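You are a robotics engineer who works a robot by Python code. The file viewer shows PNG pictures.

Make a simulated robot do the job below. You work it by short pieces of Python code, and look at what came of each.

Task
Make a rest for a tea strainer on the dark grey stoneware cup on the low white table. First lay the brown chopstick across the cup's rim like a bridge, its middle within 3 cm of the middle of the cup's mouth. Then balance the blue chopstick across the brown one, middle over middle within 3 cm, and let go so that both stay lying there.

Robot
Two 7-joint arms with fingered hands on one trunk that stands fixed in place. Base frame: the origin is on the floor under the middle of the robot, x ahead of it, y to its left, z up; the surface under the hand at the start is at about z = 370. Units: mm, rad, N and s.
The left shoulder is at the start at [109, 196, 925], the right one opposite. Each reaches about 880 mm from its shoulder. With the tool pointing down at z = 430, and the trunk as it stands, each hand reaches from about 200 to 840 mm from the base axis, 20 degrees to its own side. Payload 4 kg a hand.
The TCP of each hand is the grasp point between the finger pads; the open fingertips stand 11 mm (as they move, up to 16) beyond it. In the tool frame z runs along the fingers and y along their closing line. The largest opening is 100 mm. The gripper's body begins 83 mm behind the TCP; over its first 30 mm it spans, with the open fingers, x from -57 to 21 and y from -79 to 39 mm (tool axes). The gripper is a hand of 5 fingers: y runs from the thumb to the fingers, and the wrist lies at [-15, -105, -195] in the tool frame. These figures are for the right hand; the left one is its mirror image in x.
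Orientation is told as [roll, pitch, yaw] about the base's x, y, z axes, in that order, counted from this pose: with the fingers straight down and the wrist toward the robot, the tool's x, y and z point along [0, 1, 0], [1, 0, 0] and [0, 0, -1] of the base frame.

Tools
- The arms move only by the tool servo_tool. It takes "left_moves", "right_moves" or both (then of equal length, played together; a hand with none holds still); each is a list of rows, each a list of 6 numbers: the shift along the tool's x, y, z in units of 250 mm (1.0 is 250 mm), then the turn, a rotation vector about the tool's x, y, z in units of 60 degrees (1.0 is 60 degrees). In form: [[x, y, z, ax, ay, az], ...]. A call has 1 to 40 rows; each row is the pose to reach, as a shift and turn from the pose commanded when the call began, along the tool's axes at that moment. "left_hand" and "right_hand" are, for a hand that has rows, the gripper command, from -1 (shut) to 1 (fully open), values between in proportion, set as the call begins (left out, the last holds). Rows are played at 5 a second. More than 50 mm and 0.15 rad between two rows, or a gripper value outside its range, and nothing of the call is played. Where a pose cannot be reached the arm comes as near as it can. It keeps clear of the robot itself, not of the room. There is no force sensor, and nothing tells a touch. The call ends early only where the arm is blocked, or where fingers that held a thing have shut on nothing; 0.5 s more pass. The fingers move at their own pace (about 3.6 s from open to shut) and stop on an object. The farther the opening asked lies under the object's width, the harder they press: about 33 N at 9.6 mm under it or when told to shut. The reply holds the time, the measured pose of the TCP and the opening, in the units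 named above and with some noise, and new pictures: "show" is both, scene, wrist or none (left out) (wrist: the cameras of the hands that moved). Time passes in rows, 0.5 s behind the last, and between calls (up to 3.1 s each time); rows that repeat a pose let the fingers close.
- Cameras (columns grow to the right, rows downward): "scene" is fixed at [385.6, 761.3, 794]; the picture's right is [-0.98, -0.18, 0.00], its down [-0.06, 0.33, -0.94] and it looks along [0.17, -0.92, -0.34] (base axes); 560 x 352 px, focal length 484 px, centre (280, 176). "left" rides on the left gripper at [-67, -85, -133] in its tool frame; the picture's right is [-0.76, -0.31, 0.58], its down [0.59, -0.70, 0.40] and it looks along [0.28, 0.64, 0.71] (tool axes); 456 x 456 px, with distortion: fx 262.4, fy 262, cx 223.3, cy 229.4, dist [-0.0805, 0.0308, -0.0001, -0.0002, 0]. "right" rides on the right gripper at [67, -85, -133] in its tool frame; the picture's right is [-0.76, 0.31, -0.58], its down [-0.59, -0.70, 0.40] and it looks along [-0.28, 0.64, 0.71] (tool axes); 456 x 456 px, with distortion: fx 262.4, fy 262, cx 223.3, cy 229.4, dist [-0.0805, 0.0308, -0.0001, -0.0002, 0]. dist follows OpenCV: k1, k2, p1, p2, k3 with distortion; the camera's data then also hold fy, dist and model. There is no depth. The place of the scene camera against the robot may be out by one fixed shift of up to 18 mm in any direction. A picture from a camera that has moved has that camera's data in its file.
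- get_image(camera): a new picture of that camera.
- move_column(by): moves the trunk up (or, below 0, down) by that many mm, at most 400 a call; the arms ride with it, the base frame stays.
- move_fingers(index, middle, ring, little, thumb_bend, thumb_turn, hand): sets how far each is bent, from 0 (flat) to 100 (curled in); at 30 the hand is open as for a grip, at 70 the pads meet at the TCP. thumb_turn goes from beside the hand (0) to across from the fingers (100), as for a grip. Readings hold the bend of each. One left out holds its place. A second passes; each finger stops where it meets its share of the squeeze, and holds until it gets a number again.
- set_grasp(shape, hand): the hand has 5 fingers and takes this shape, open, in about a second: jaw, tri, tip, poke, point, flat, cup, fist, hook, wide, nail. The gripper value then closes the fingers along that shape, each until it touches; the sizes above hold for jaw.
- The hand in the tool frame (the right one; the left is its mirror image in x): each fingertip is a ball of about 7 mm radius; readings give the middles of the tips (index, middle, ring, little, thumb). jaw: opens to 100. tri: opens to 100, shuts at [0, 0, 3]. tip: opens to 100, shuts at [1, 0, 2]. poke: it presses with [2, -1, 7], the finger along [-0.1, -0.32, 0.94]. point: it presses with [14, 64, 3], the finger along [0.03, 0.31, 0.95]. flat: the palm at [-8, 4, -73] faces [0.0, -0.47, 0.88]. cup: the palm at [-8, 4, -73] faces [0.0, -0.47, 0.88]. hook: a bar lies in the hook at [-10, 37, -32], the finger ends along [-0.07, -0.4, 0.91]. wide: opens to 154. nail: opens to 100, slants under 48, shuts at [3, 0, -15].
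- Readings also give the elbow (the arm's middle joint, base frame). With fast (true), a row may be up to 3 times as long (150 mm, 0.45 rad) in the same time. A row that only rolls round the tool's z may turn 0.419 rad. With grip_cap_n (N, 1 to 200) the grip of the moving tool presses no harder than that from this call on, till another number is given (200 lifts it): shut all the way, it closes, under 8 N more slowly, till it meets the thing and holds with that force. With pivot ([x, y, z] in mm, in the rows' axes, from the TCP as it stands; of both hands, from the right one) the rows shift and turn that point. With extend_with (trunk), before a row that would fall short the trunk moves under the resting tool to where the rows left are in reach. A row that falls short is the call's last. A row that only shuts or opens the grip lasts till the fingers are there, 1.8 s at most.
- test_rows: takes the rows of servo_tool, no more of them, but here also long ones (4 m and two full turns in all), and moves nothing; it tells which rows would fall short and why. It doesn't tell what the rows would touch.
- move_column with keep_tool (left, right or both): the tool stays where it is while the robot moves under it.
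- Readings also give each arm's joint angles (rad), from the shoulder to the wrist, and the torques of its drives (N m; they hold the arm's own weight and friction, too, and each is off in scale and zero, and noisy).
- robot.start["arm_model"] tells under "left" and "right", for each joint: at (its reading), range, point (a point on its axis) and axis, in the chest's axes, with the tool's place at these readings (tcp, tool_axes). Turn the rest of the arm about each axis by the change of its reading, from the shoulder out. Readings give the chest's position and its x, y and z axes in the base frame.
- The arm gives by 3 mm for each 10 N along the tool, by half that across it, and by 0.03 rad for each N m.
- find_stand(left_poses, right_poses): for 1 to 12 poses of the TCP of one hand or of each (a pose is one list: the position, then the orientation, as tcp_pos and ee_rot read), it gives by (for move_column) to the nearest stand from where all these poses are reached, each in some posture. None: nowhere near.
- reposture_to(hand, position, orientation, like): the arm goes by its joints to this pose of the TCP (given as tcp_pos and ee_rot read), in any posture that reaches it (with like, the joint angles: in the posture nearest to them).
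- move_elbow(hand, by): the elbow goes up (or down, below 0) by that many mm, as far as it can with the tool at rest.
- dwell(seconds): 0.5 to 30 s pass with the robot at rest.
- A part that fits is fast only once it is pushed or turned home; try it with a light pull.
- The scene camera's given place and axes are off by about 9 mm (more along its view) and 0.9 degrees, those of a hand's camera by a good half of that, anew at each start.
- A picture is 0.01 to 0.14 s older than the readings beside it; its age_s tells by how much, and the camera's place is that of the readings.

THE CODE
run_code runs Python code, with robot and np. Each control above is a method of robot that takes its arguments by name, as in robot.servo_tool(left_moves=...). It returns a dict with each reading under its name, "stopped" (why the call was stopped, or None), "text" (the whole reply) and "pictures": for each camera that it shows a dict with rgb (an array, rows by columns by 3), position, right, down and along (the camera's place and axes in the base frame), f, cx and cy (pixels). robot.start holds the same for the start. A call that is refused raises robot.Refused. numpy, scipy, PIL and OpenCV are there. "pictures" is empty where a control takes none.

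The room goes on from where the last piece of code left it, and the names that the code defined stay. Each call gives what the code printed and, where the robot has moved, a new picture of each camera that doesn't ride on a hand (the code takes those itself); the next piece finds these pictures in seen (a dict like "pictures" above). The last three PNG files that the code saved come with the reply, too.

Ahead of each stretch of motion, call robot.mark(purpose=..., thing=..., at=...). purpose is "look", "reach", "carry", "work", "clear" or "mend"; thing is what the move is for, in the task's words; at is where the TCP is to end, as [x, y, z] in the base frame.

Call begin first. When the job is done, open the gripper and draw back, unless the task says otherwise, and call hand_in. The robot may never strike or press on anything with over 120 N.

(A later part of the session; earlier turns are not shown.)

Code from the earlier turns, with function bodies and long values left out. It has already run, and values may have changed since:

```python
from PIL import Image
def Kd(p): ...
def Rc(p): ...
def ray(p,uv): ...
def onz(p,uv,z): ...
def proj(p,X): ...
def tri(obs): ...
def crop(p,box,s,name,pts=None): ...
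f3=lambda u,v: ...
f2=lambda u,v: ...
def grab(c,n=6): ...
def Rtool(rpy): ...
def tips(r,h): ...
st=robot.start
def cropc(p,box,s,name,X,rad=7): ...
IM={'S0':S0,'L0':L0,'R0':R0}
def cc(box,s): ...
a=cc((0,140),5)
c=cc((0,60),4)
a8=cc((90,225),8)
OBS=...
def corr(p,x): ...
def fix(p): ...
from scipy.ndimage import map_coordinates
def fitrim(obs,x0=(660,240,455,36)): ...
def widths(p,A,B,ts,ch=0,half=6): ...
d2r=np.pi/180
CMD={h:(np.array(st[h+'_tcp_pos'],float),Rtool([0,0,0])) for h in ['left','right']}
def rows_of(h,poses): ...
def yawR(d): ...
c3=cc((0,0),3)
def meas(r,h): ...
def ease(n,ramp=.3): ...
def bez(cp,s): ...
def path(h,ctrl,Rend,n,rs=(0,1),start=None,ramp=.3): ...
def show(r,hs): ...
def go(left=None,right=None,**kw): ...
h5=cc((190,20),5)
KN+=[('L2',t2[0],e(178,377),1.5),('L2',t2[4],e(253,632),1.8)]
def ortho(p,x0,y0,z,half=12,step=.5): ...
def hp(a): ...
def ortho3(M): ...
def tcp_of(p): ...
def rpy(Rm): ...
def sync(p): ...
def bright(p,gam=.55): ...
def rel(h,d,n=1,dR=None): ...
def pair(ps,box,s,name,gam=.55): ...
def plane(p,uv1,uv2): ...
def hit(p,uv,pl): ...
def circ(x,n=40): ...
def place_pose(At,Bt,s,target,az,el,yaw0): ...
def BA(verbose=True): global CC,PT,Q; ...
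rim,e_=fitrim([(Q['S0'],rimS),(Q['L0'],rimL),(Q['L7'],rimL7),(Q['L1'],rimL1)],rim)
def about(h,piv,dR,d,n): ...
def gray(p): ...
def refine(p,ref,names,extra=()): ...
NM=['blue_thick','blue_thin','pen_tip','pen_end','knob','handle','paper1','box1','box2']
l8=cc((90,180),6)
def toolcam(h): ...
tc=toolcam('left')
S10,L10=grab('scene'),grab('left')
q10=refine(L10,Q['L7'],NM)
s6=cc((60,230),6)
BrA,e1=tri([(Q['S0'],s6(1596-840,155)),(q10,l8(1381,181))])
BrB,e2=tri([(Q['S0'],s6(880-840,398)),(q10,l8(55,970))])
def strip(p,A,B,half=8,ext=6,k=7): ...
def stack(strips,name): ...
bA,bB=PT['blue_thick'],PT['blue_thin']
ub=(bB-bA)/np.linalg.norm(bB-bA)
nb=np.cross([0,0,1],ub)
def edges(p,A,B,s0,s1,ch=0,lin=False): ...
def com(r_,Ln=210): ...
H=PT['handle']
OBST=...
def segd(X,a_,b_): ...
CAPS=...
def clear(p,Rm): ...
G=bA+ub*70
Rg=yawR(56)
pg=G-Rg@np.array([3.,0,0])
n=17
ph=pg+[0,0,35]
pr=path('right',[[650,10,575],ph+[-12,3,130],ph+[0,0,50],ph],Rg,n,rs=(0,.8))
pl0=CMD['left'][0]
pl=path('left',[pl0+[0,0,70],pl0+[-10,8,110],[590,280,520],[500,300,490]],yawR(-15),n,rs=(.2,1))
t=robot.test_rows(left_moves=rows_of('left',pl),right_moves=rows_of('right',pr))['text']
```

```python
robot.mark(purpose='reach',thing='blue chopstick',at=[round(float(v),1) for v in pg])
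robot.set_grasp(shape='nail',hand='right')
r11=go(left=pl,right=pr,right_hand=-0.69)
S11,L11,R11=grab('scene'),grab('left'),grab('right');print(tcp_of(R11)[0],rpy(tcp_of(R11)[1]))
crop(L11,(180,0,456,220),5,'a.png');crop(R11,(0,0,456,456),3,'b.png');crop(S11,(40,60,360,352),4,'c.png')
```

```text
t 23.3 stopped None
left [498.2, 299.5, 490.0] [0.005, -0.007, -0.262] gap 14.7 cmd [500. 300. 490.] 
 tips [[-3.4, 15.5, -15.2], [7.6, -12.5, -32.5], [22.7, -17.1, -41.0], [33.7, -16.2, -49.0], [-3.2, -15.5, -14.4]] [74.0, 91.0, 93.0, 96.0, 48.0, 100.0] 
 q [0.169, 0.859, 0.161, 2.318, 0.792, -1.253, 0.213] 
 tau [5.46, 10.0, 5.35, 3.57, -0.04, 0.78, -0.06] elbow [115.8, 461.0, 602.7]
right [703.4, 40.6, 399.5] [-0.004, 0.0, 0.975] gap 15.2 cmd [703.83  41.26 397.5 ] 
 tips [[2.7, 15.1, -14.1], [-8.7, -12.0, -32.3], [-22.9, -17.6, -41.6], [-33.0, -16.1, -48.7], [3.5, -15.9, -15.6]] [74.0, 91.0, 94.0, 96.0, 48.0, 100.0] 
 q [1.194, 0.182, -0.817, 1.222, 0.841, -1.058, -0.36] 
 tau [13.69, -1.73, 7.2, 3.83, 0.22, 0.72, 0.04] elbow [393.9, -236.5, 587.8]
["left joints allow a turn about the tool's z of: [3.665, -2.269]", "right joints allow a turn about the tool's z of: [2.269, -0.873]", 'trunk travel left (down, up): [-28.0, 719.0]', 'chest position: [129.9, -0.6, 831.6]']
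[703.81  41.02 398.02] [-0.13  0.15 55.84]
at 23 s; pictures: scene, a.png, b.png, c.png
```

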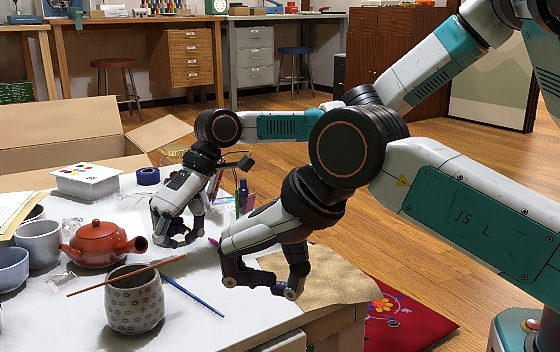

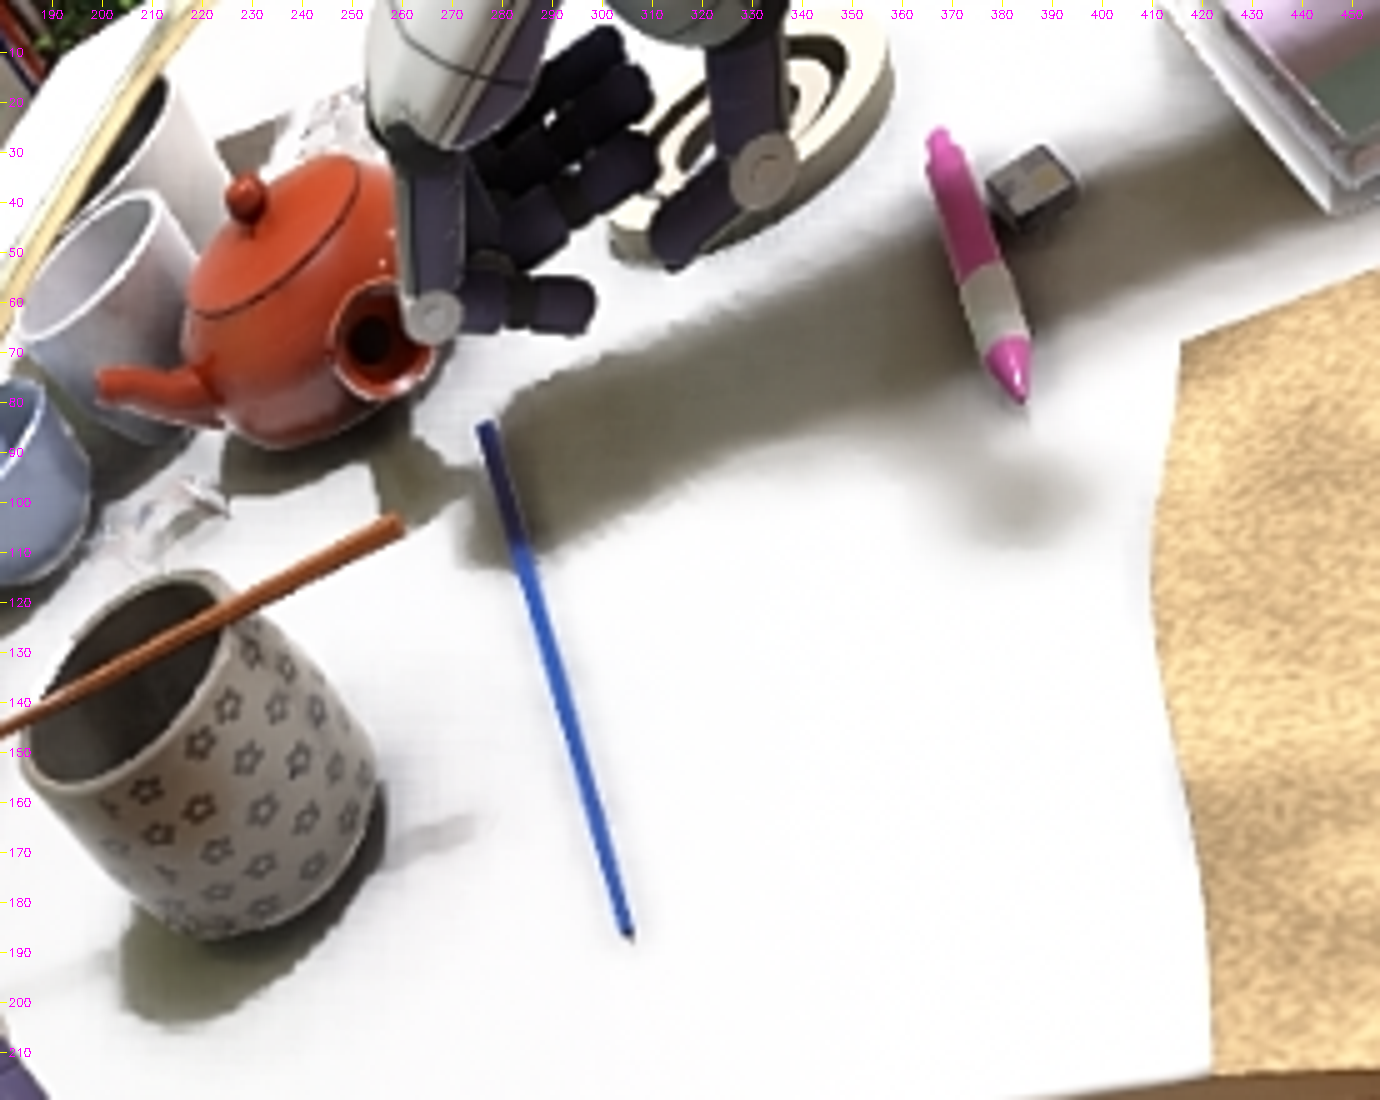

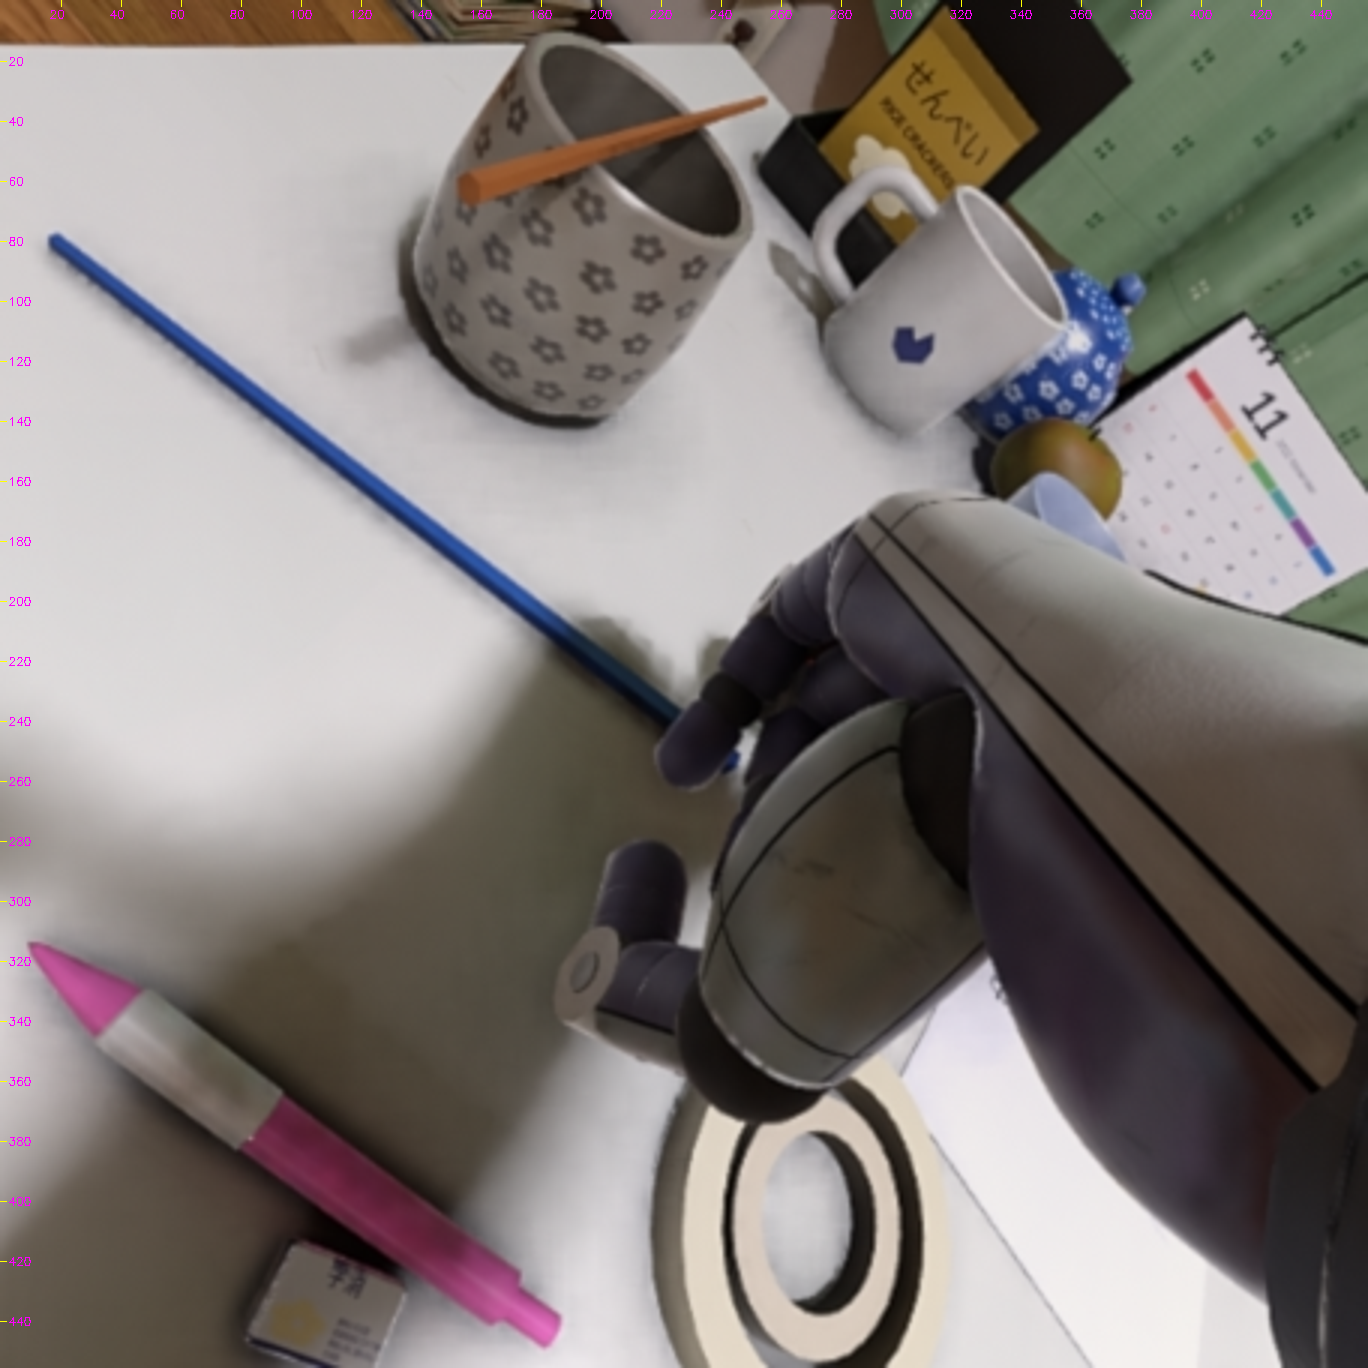

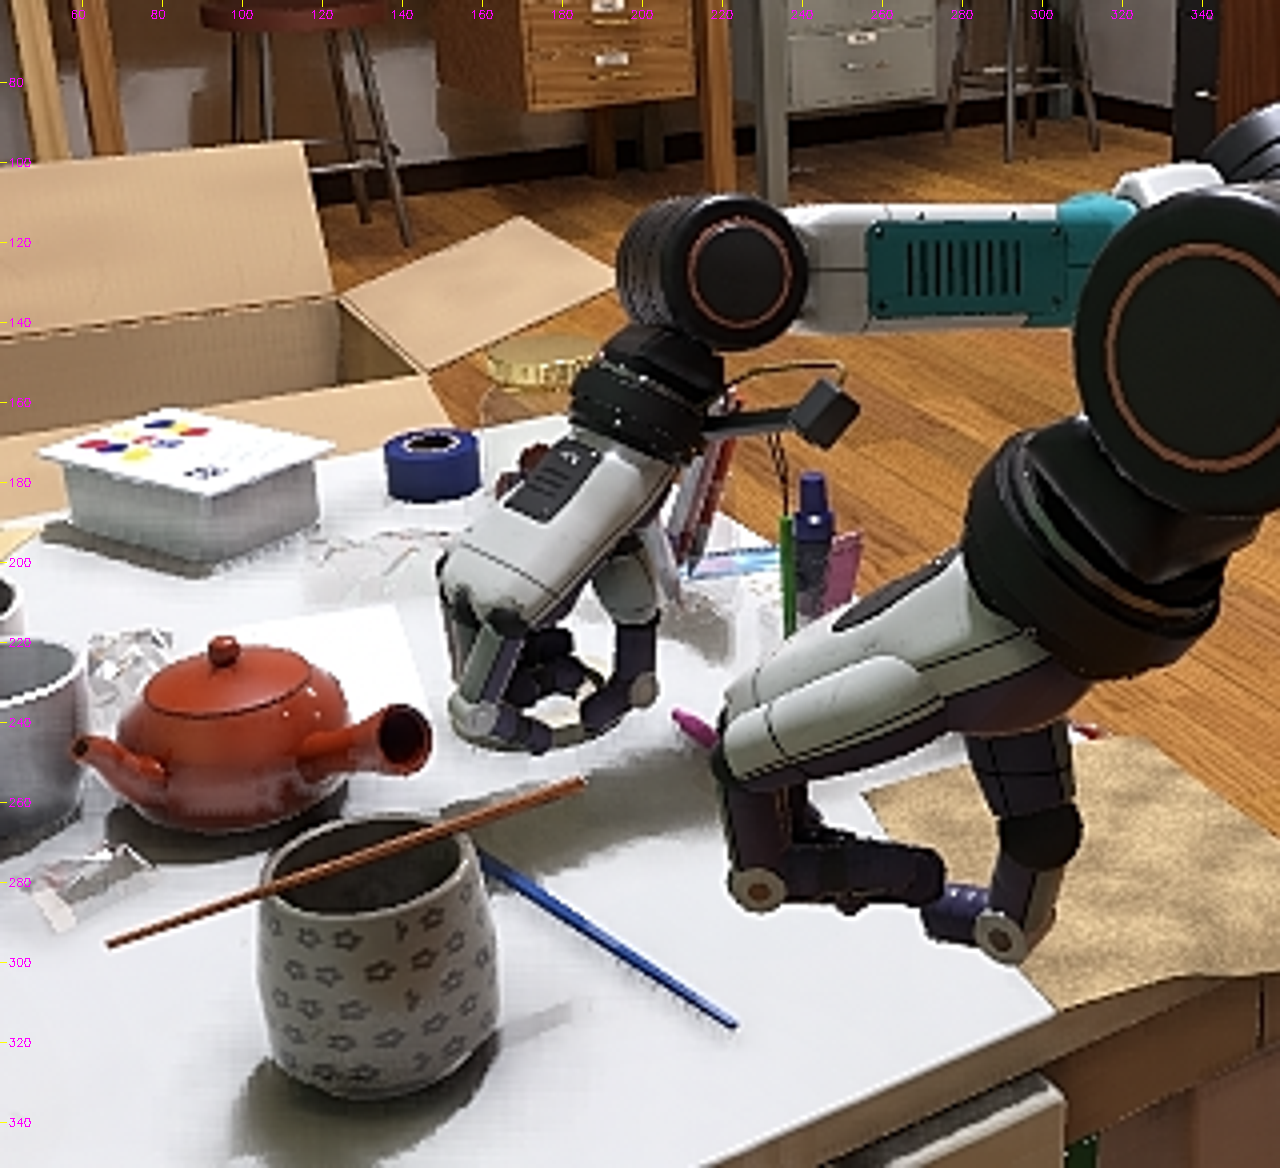

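```python
IM['L11']=L11;IM['R11']=R11
l11=cc((180,0),5);s11=cc((40,60),4)
OBS['b2_thick']={'L11':l11(485,423),'R11':c3(736,764)}
OBS['b2_thin']={'L11':l11(629,936),'R11':c3(52,239),'S0':s11(737,1026)}
OBS['BrA']={'L11':l11(400,523),'R11':c3(468,189),'S0':s6(1596-840,155)}
OBS['BrB']={'R11':c3(766,100),'S0':s6(880-840,398)}
IM['L10']=L10;OBS['BrA']['L10']=l8(1381,181);OBS['BrB']['L10']=l8(55,970)
for n in NM: OBS[n]['L10']=tuple(proj(q10,PT[n])[0])
for n,uv in dict(pen_tip=(1024,407),knob=(245,196),handle=(380,340)).items(): OBS[n]['L11']=l11(*uv)
for n,uv in dict(pen_tip=(28,942),pen_end=(555,1334),bird=(913,344)).items(): OBS[n]['R11']=c3(*uv)
t11=tips(r11,'right');t11+=(tcp_of(R11)[0]-r11['right_tcp_pos'])/2
KN+=[('R11',t11[0],c3(689,756),1.5),('R11',t11[4],c3(647,879),1.8),('L11',t11[0],l11(569,305),1.2),('L11',t11[4],l11(677,237),1.2)]
BA(['b2_thick','b2_thin','BrA','BrB','pen_tip','pen_end','bird','handle','knob','blue_thin','blue_thick'])
bA,bB=PT['b2_thick'],PT['b2_thin'];ub=(bB-bA)/np.linalg.norm(bB-bA);print(np.linalg.norm(bB-bA),np.degrees(np.arctan2(ub[1],ub[0])))
for lin in (False,True):
    o=edges(Q['R11'],bA,bB,35,200,lin=lin);w=o[:,1]+o[:,2];k=np.polyfit(o[:,0],w,1);r_=(k[1]+210*k[0])/k[1]
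    print(lin,round(k[1],2),round(k[1]+210*k[0],2),round(r_,3),round(com(r_),1),w)
stack([strip(p,bA,bB)[2] for p in (Q['L11'],Q['R11'],fix(S11))],'a.png')
crop(R11,(140,20,270,90),12,'b.png')
```

```text
blue_thick [759.68   3.43 375.15] {'S0': [-0.1, 0.0], 'L0': [-0.0, -0.0], 'R0': [-0.1, 0.0], 'R1': [0.0, 0.1], 'L7': [-0.1, -0.0], 'L10': [0.0, 0.0]}
blue_thin [586.44 120.36 372.77] {'S0': [0.1, -0.1], 'L0': [0.1, -0.0], 'L1': [0.0, 0.0], 'L2': [0.1, 0.1], 'L7': [0.0, -0.1], 'L10': [-0.1, -0.0]}
pen_tip [597.86  31.28 375.12] {'S0': [-0.4, -0.0], 'L0': [-0.1, 0.1], 'R0': [0.0, 0.2], 'R1': [0.1, 0.6], 'L7': [-0.2, 0.1], 'L10': [-0.0, 0.2], 'L11': [-0.3, -0.6], 'R11': [-0.1, -0.1]}
pen_end [682.5  -47.7  375.27] {'S0': [0.3, 0.4], 'L0': [-0.2, 0.4], 'R0': [0.3, -0.1], 'R1': [0.2, -0.1], 'L7': [0.6, -0.3], 'L10': [0.0, -0.0], 'R11': [0.1, -0.1]}
knob [851.48  53.26 442.47] {'S0': [0.2, -0.2], 'L0': [0.1, -0.2], 'R0': [0.3, -0.3], 'R1': [0.0, -0.2], 'L7': [0.2, 0.3], 'L10': [0.1, -0.0], 'L11': [0.1, 0.3]}
handle [755.52  83.24 422.91] {'S0': [-0.0, -0.2], 'L0': [-0.0, 0.0], 'R0': [0.0, 0.1], 'R1': [-0.0, -0.2], 'L7': [-0.1, 0.0], 'L10': [0.0, 0.0], 'L11': [0.5, 0.0]}
bird [881.91 258.3  411.3 ] {'L0': [0.2, 0.0], 'R0': [-0.3, -0.1], 'L1': [-0.2, -0.1], 'R1': [0.0, 0.1], 'R11': [0.0, 0.2]}
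b2_thick [756.15  67.8  376.02] {'L11': [0.3, 0.1], 'R11': [0.1, -0.1]}
b2_thin [583.71 185.43 373.34] {'L11': [-0.4, -0.2], 'R11': [-0.2, 0.1], 'S0': [-0.1, 0.1]}
BrA [649.86 150.91 448.58] {'L11': [0.2, 0.1], 'R11': [-0.0, -0.0], 'S0': [-0.3, -0.2], 'L10': [0.0, 0.0]}
BrB [763.12 278.25 448.68] {'R11': [-0.0, 0.1], 'S0': [0.0, -0.1], 'L10': [-0.0, 0.0]}
[[-10.96  -9.91   3.9    3.92   6.03   6.79]
 [  5.47  -2.55  -1.01  -5.38   2.24  -2.82]
 [  5.89  -0.25  -0.34  -4.26  -0.97  -5.57]]
208.75563292646504 145.70033159390783
False 8.2 3.88 0.473 81.0 [7.96 7.72 7.4  6.89 6.44 6.26 6.12 5.98 5.82 5.68 5.58 5.46 5.3  5.19
 5.08 4.93 4.88 4.67 4.54 4.48 4.41]
True 8.62 4.52 0.524 83.8 [8.59 8.29 7.81 7.38 6.92 6.73 6.6  6.48 6.32 6.15 6.08 5.96 5.79 5.71
 5.63 5.48 5.47 5.26 5.15 5.21 5.19]
at 23 s; pictures: a.png, b.png
```

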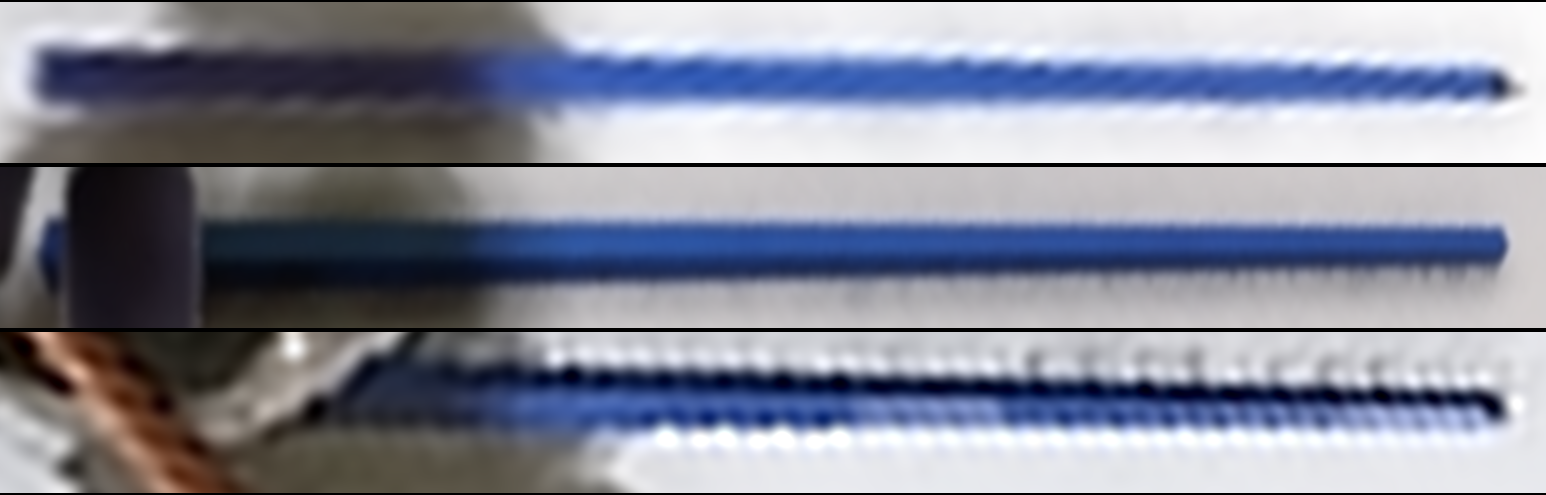

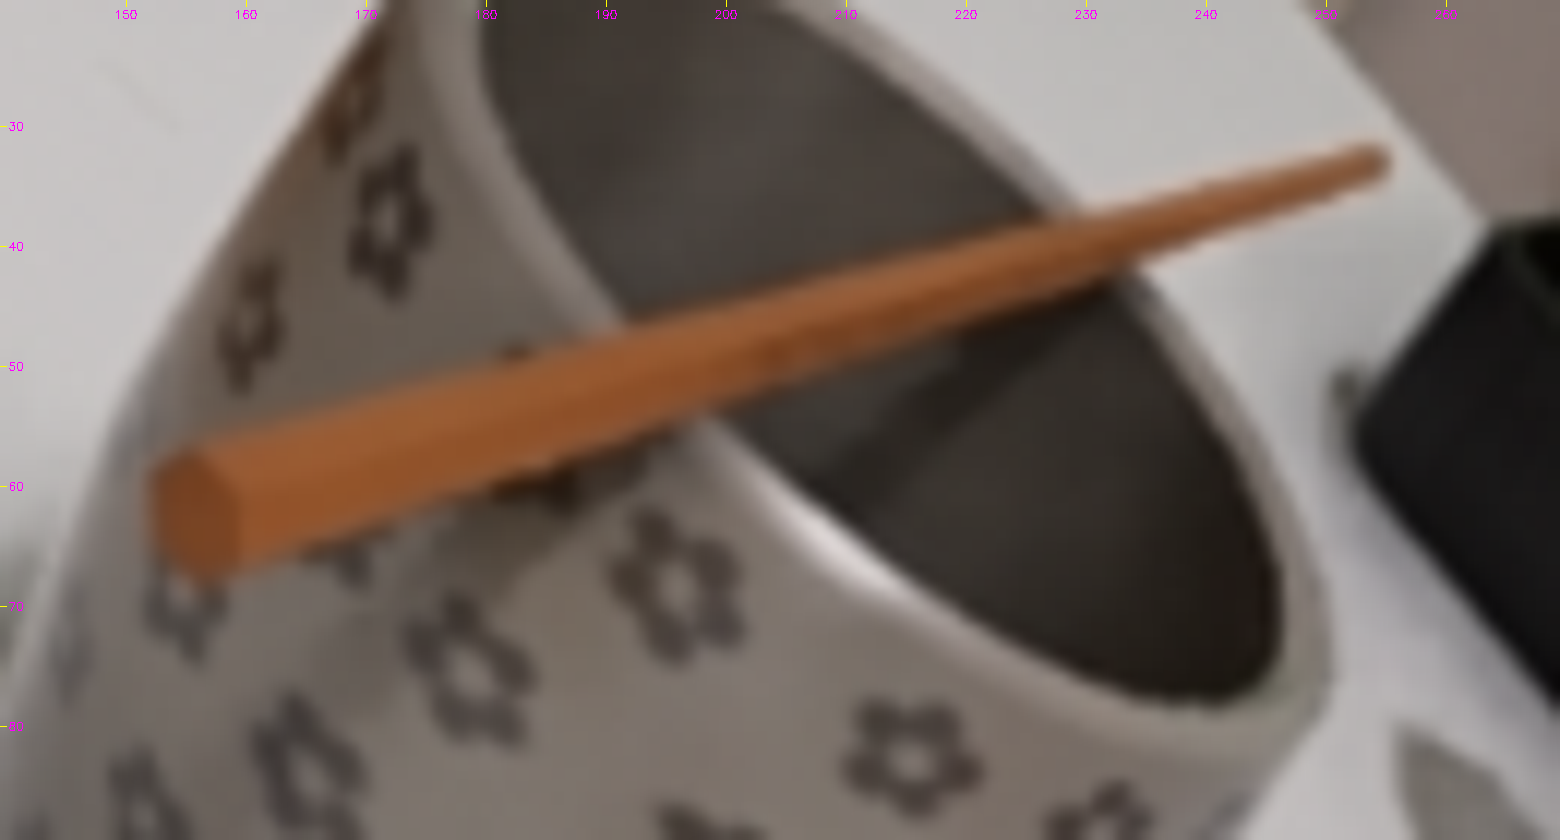

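```python
t11p,R11m=tcp_of(R11);t11p=(t11p+r11['right_tcp_pos'])/2
for nm,u1,u2 in [('idxPIP',(434,316),(479,719)),('thumbIP',(763,171),(644,691)),('idxtip',(569,305),(536,738)),('thumbtip',(677,237),(597,719)),('idxMCP',(408,150),(508,624))]:
    X,e_=tri([(Q['L11'],l11(*u1)),(Q['S0'],s11(*u2))]);print(nm,R11m.T@(X-t11p),e_)
# cup profile from silhouettes
def cupr(p,uv):
    o,v=ray(p,uv);t=((rim[:2]-o[:2])@v[:2])/(v[:2]@v[:2]);X=o+t*v;return round(np.linalg.norm(X[:2]-rim[:2]),1),round(X[2])
print([cupr(Q['S0'],a8(*x)) for x in [(552,385),(575,480),(592,580),(600,680),(594,740),(120,440),(113,560),(117,650),(135,750)]])
print([cupr(Q['L11'],l11(*x)) for x in [(245,592),(300,655),(350,715),(376,770),(374,820),(20,760),(65,825),(115,885),(170,930)]])
print([cupr(Q['R11'],c3(*x)) for x in [(520,55),(470,130),(430,200),(415,260),(745,255),(700,325),(650,380)]])
print('handle rim',[np.round(hit(Q['L7'],c3(*x),(PT['handle'],np.array([-.9,.28,.34]))),1) for x in [(679,484),(754,484),(716,439),(716,529)]])
crop(L11,(240,0,350,90),12,'a.png');crop(S11,(135,160,225,260),10,'b.png');crop(S11,(210,220,320,310),12,'c.png')
```

```text
idxPIP [  9.48  45.15 -36.36] [0.0, 0.0]
thumbIP [  8.8  -38.57 -18.99] [0.2, 0.2]
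idxtip [  2.27  14.56 -13.39] [0.1, 0.1]
thumbtip [  3.96 -15.73 -12.84] [1.1, 1.1]
idxMCP [ 15.69  31.25 -77.3 ] [0.5, 0.5]
[(np.float64(35.5), 444), (np.float64(37.8), 424), (np.float64(39.0), 403), (np.float64(38.7), 382), (np.float64(36.6), 370), (np.float64(36.4), 448), (np.float64(40.3), 425), (np.float64(41.8), 408), (np.float64(41.3), 387)]
[(np.float64(38.0), 440), (np.float64(38.6), 415), (np.float64(38.9), 389), (np.float64(34.8), 368), (np.float64(25.0), 353), (np.float64(32.6), 453), (np.float64(37.6), 431), (np.float64(41.2), 407), (np.float64(40.8), 381)]
[(np.float64(35.7), 443), (np.float64(38.9), 420), (np.float64(40.7), 396), (np.float64(37.8), 376), (np.float64(38.1), 442), (np.float64(41.2), 418), (np.float64(40.5), 393)]
handle rim [array([761.7,  91.6, 432.3]), array([748.7,  73.9, 412.5]), array([755.7,  72.1, 432.6]), array([755.2,  94.4, 412.9])]
at 23 s; pictures: a.png, b.png, c.png
```

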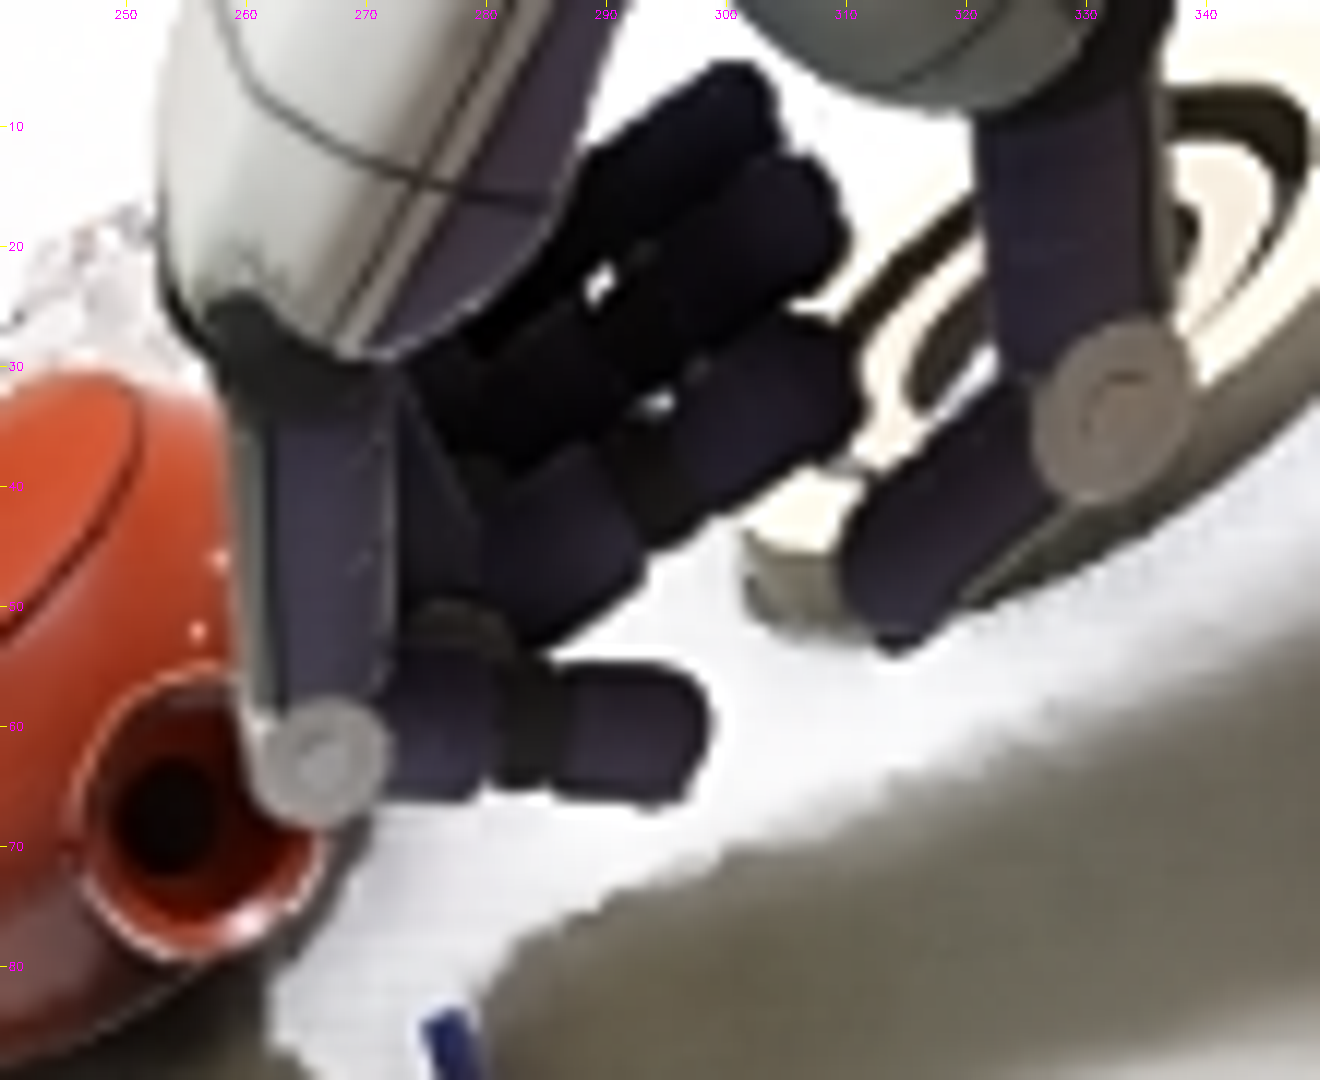

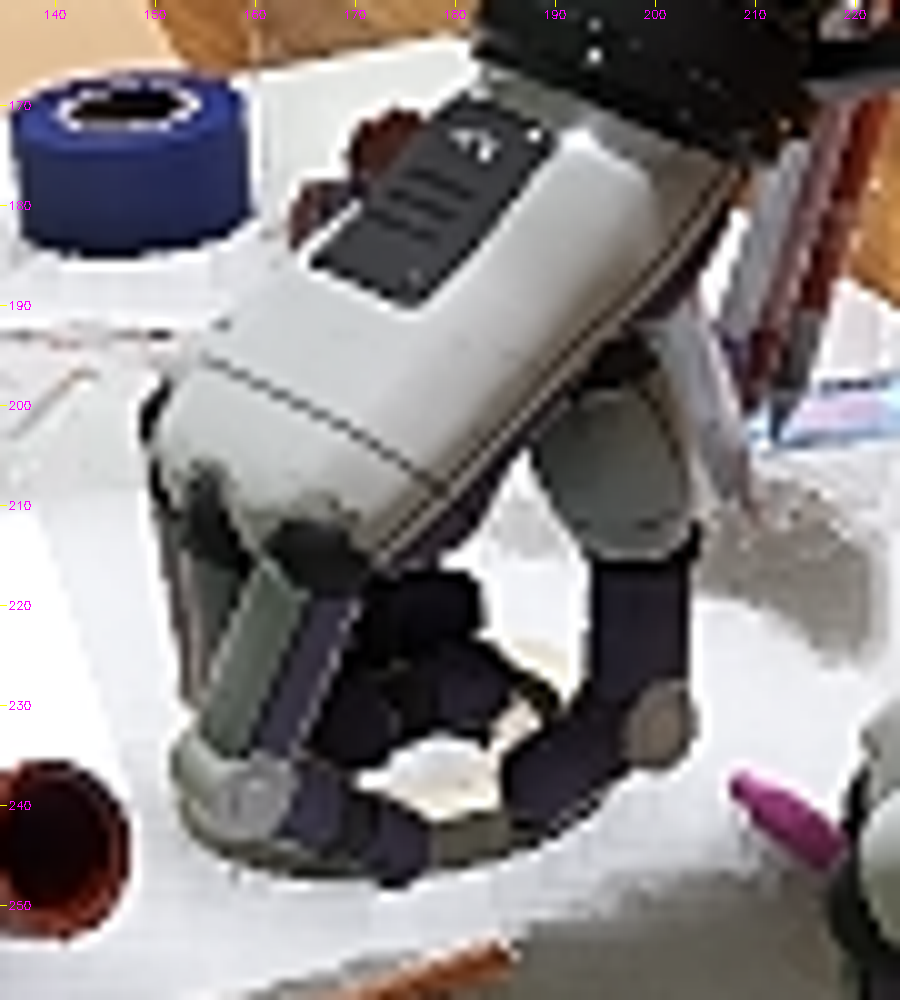

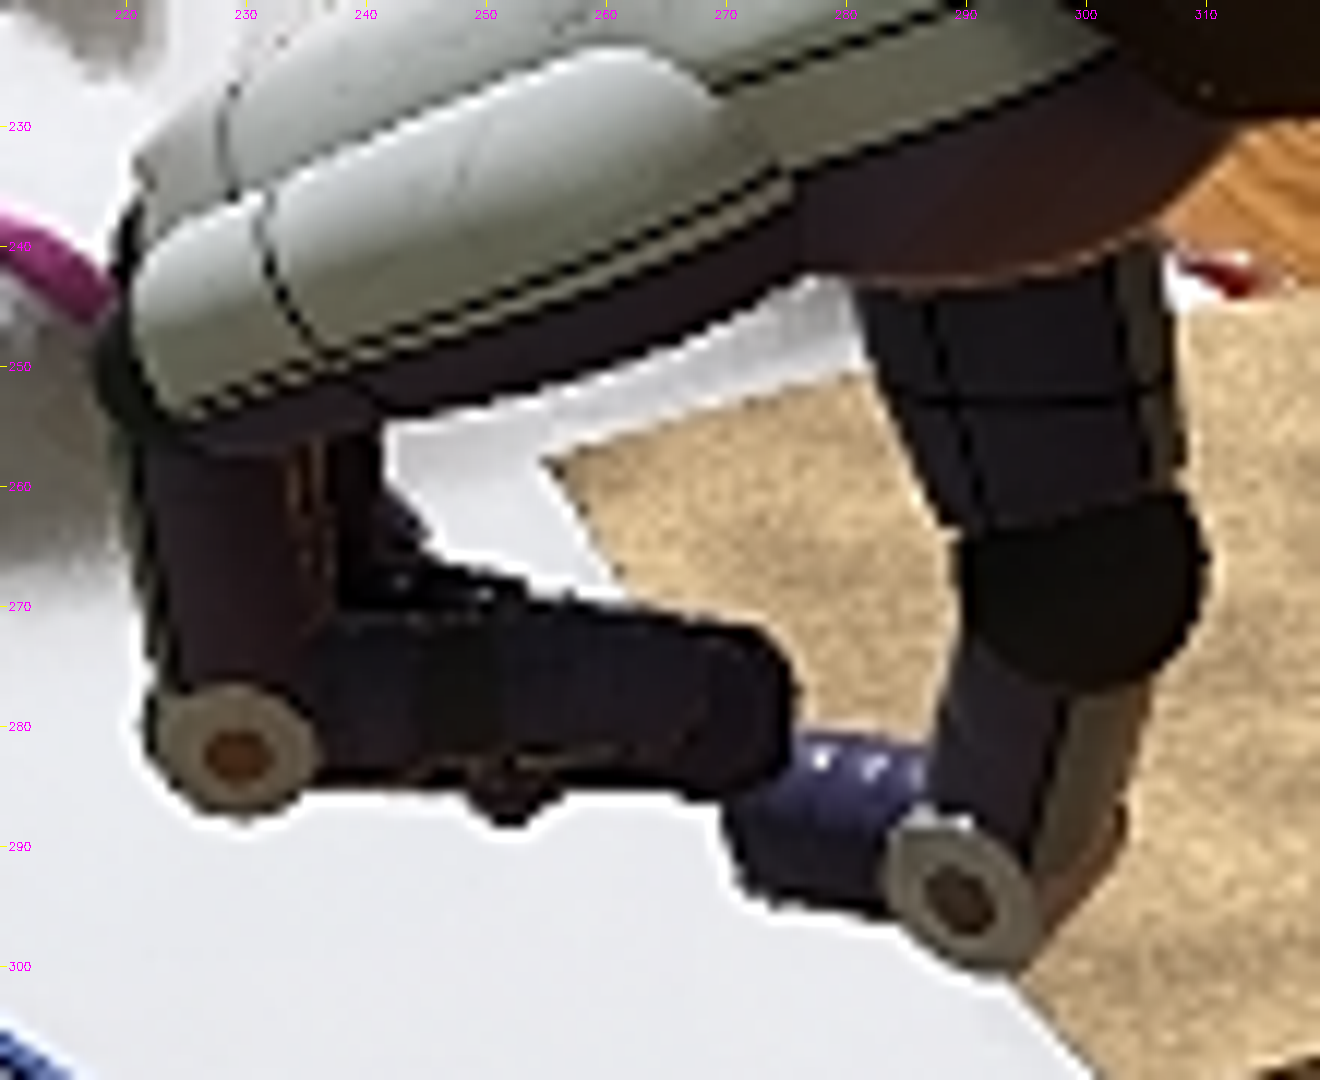

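```python
HC=[((8,30,-80),(2,45,-36),9.5),((2,45,-36),(3,15,-14),7.5),((-10,32,-80),(-12,36,-35),9),((-27,28,-78),(-27,32,-37),9),((-48,22,-76),(-44,24,-42),9),((-48,15,-80),(-44,-40,-115),11),((8,20,-88),(0,-45,-120),15),((8,27,-86),(-45,20,-82),12),((3,-40,-90),(2,-39,-19),13),((2,-39,-19),(3,-15,-14),8),((67,-85,-133),(20,-70,-140),22)]
def handpts(p,Rm):
    return [(p+Rm@(np.array(a_)*(1-t)+np.array(b_)*t),r_) for a_,b_,r_ in HC for t in np.linspace(0,1,8)]
BrA,BrB=PT['BrA'],PT['BrB']
hn=np.array([-.9,.28,.34]);e1=np.cross(hn,[0,0,1]);e1/=np.linalg.norm(e1);e2=np.cross(hn,e1)
HR=[PT['handle']+15*(np.cos(t)*e1+np.sin(t)*e2) for t in np.linspace(0,6.28,16)]
def cupd(X):
    zz=np.clip(X[2],372,446);rr=np.interp(zz,[372,385,402,424,446],[36,40,40.6,39.2,36.5]);return np.hypot(max(0,np.linalg.norm(X[:2]-rim[:2])-rr),X[2]-zz)
def clear2(p,Rm):
    hp_=handpts(p,Rm)
    return dict(cup=round(min(cupd(X)-r_ for X,r_ in hp_)),brown=round(min(segd(X,BrA,BrB)-r_-3 for X,r_ in hp_)),handle=round(min(np.linalg.norm(X-h_)-r_ for X,r_ in hp_ for h_ in HR)),low=round(min(X[2]-r_ for X,r_ in hp_)))
bA=bB-ub*209.5
G=bA+ub*97.5;Rg=Rtool([4*d2r,0,48.7*d2r]);nb=np.array([ub[1],-ub[0],0])
pg=np.array([G[0],G[1],371.3])-Rg@np.array([3.,-.4,-8])-nb*.5;print(G,pg,clear2(pg,Rg))
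p0=CMD['right'][0];ph=pg+[0,0,13]
pr=path('right',[p0+ub*50,ph-nb*25+[0,0,8],ph],Rg,9,rs=(0,.8))
for p,Rm in pr: print(p,clear2(p,Rm))
t=robot.test_rows(right_moves=rows_of('right',pr))['text'];print(t)
if t.startswith('every') and min(min(list(clear2(*x).values())[:3]) for x in pr)>=6:
    robot.mark(purpose='reach',thing='blue chopstick',at=[round(float(v),1) for v in pg])
    r12=go(right=pr)
    S12,L12,R12=grab('scene'),grab('left'),grab('right');print(tcp_of(R12)[0],rpy(tcp_of(R12)[1]))
    crop(L12,(170,10,370,200),6,'a.png');crop(R12,(0,0,456,456),3,'b.png');crop(S12,(60,180,260,340),7,'c.png')
```

```text
[676.23 122.32 374.78] [678.04 120.6  363.11] {'cup': 9, 'brown': 21, 'handle': 18, 'low': 369}
[699.6   44.26 397.39] {'cup': 85, 'brown': 87, 'handle': 11, 'low': 403}
[690.13  52.06 396.71] {'cup': 76, 'brown': 76, 'handle': 14, 'low': 403}
[678.89  64.68 394.59] {'cup': 64, 'brown': 60, 'handle': 18, 'low': 401}
[672.03  77.48 391.42] {'cup': 52, 'brown': 48, 'handle': 21, 'low': 397}
[669.25  89.89 387.58] {'cup': 40, 'brown': 39, 'handle': 23, 'low': 394}
[669.93 101.67 383.41] {'cup': 29, 'brown': 33, 'handle': 24, 'low': 389}
[673.35 112.3  379.35] {'cup': 18, 'brown': 27, 'handle': 22, 'low': 385}
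[676.59 118.37 376.98] {'cup': 12, 'brown': 25, 'handle': 21, 'low': 383}
[678.04 120.6  376.11] {'cup': 10, 'brown': 24, 'handle': 20, 'low': 382}
every row is in reach
right fingertips at the last pose, as now bent (base frame): [[686.0, 132.0, 390.0], [678.0, 103.0, 408.0], [686.0, 90.0, 416.0], [694.0, 83.0, 423.0], [666.0, 108.0, 393.0]]
t 25.4 stopped None
right [677.9, 117.4, 376.0] [0.062, 0.004, 0.854] gap 15.2 cmd [678.04 120.6  376.11] 
 tips [[2.7, 15.1, -14.1], [-8.7, -12.0, -32.3], [-22.9, -17.6, -41.6], [-33.0, -16.1, -48.7], [3.5, -15.9, -15.6]] [74.0, 91.0, 94.0, 96.0, 48.0, 100.0] 
 q [1.148, 0.028, -0.848, 1.164, 0.658, -1.014, -0.119] 
 tau [13.0, -5.29, 5.56, 4.27, 0.05, 0.8, 0.05] elbow [387.1, -183.0, 573.6]
["right joints allow a turn about the tool's z of: [1.745, -0.873]", 'trunk travel left (down, up): [-28.0, 719.0]', 'chest position: [129.9, -0.5, 831.6]']
[676.91 118.66 375.94] [ 3.69  0.38 48.81]
at 25 s; pictures: scene, a.png, b.png, c.png
```

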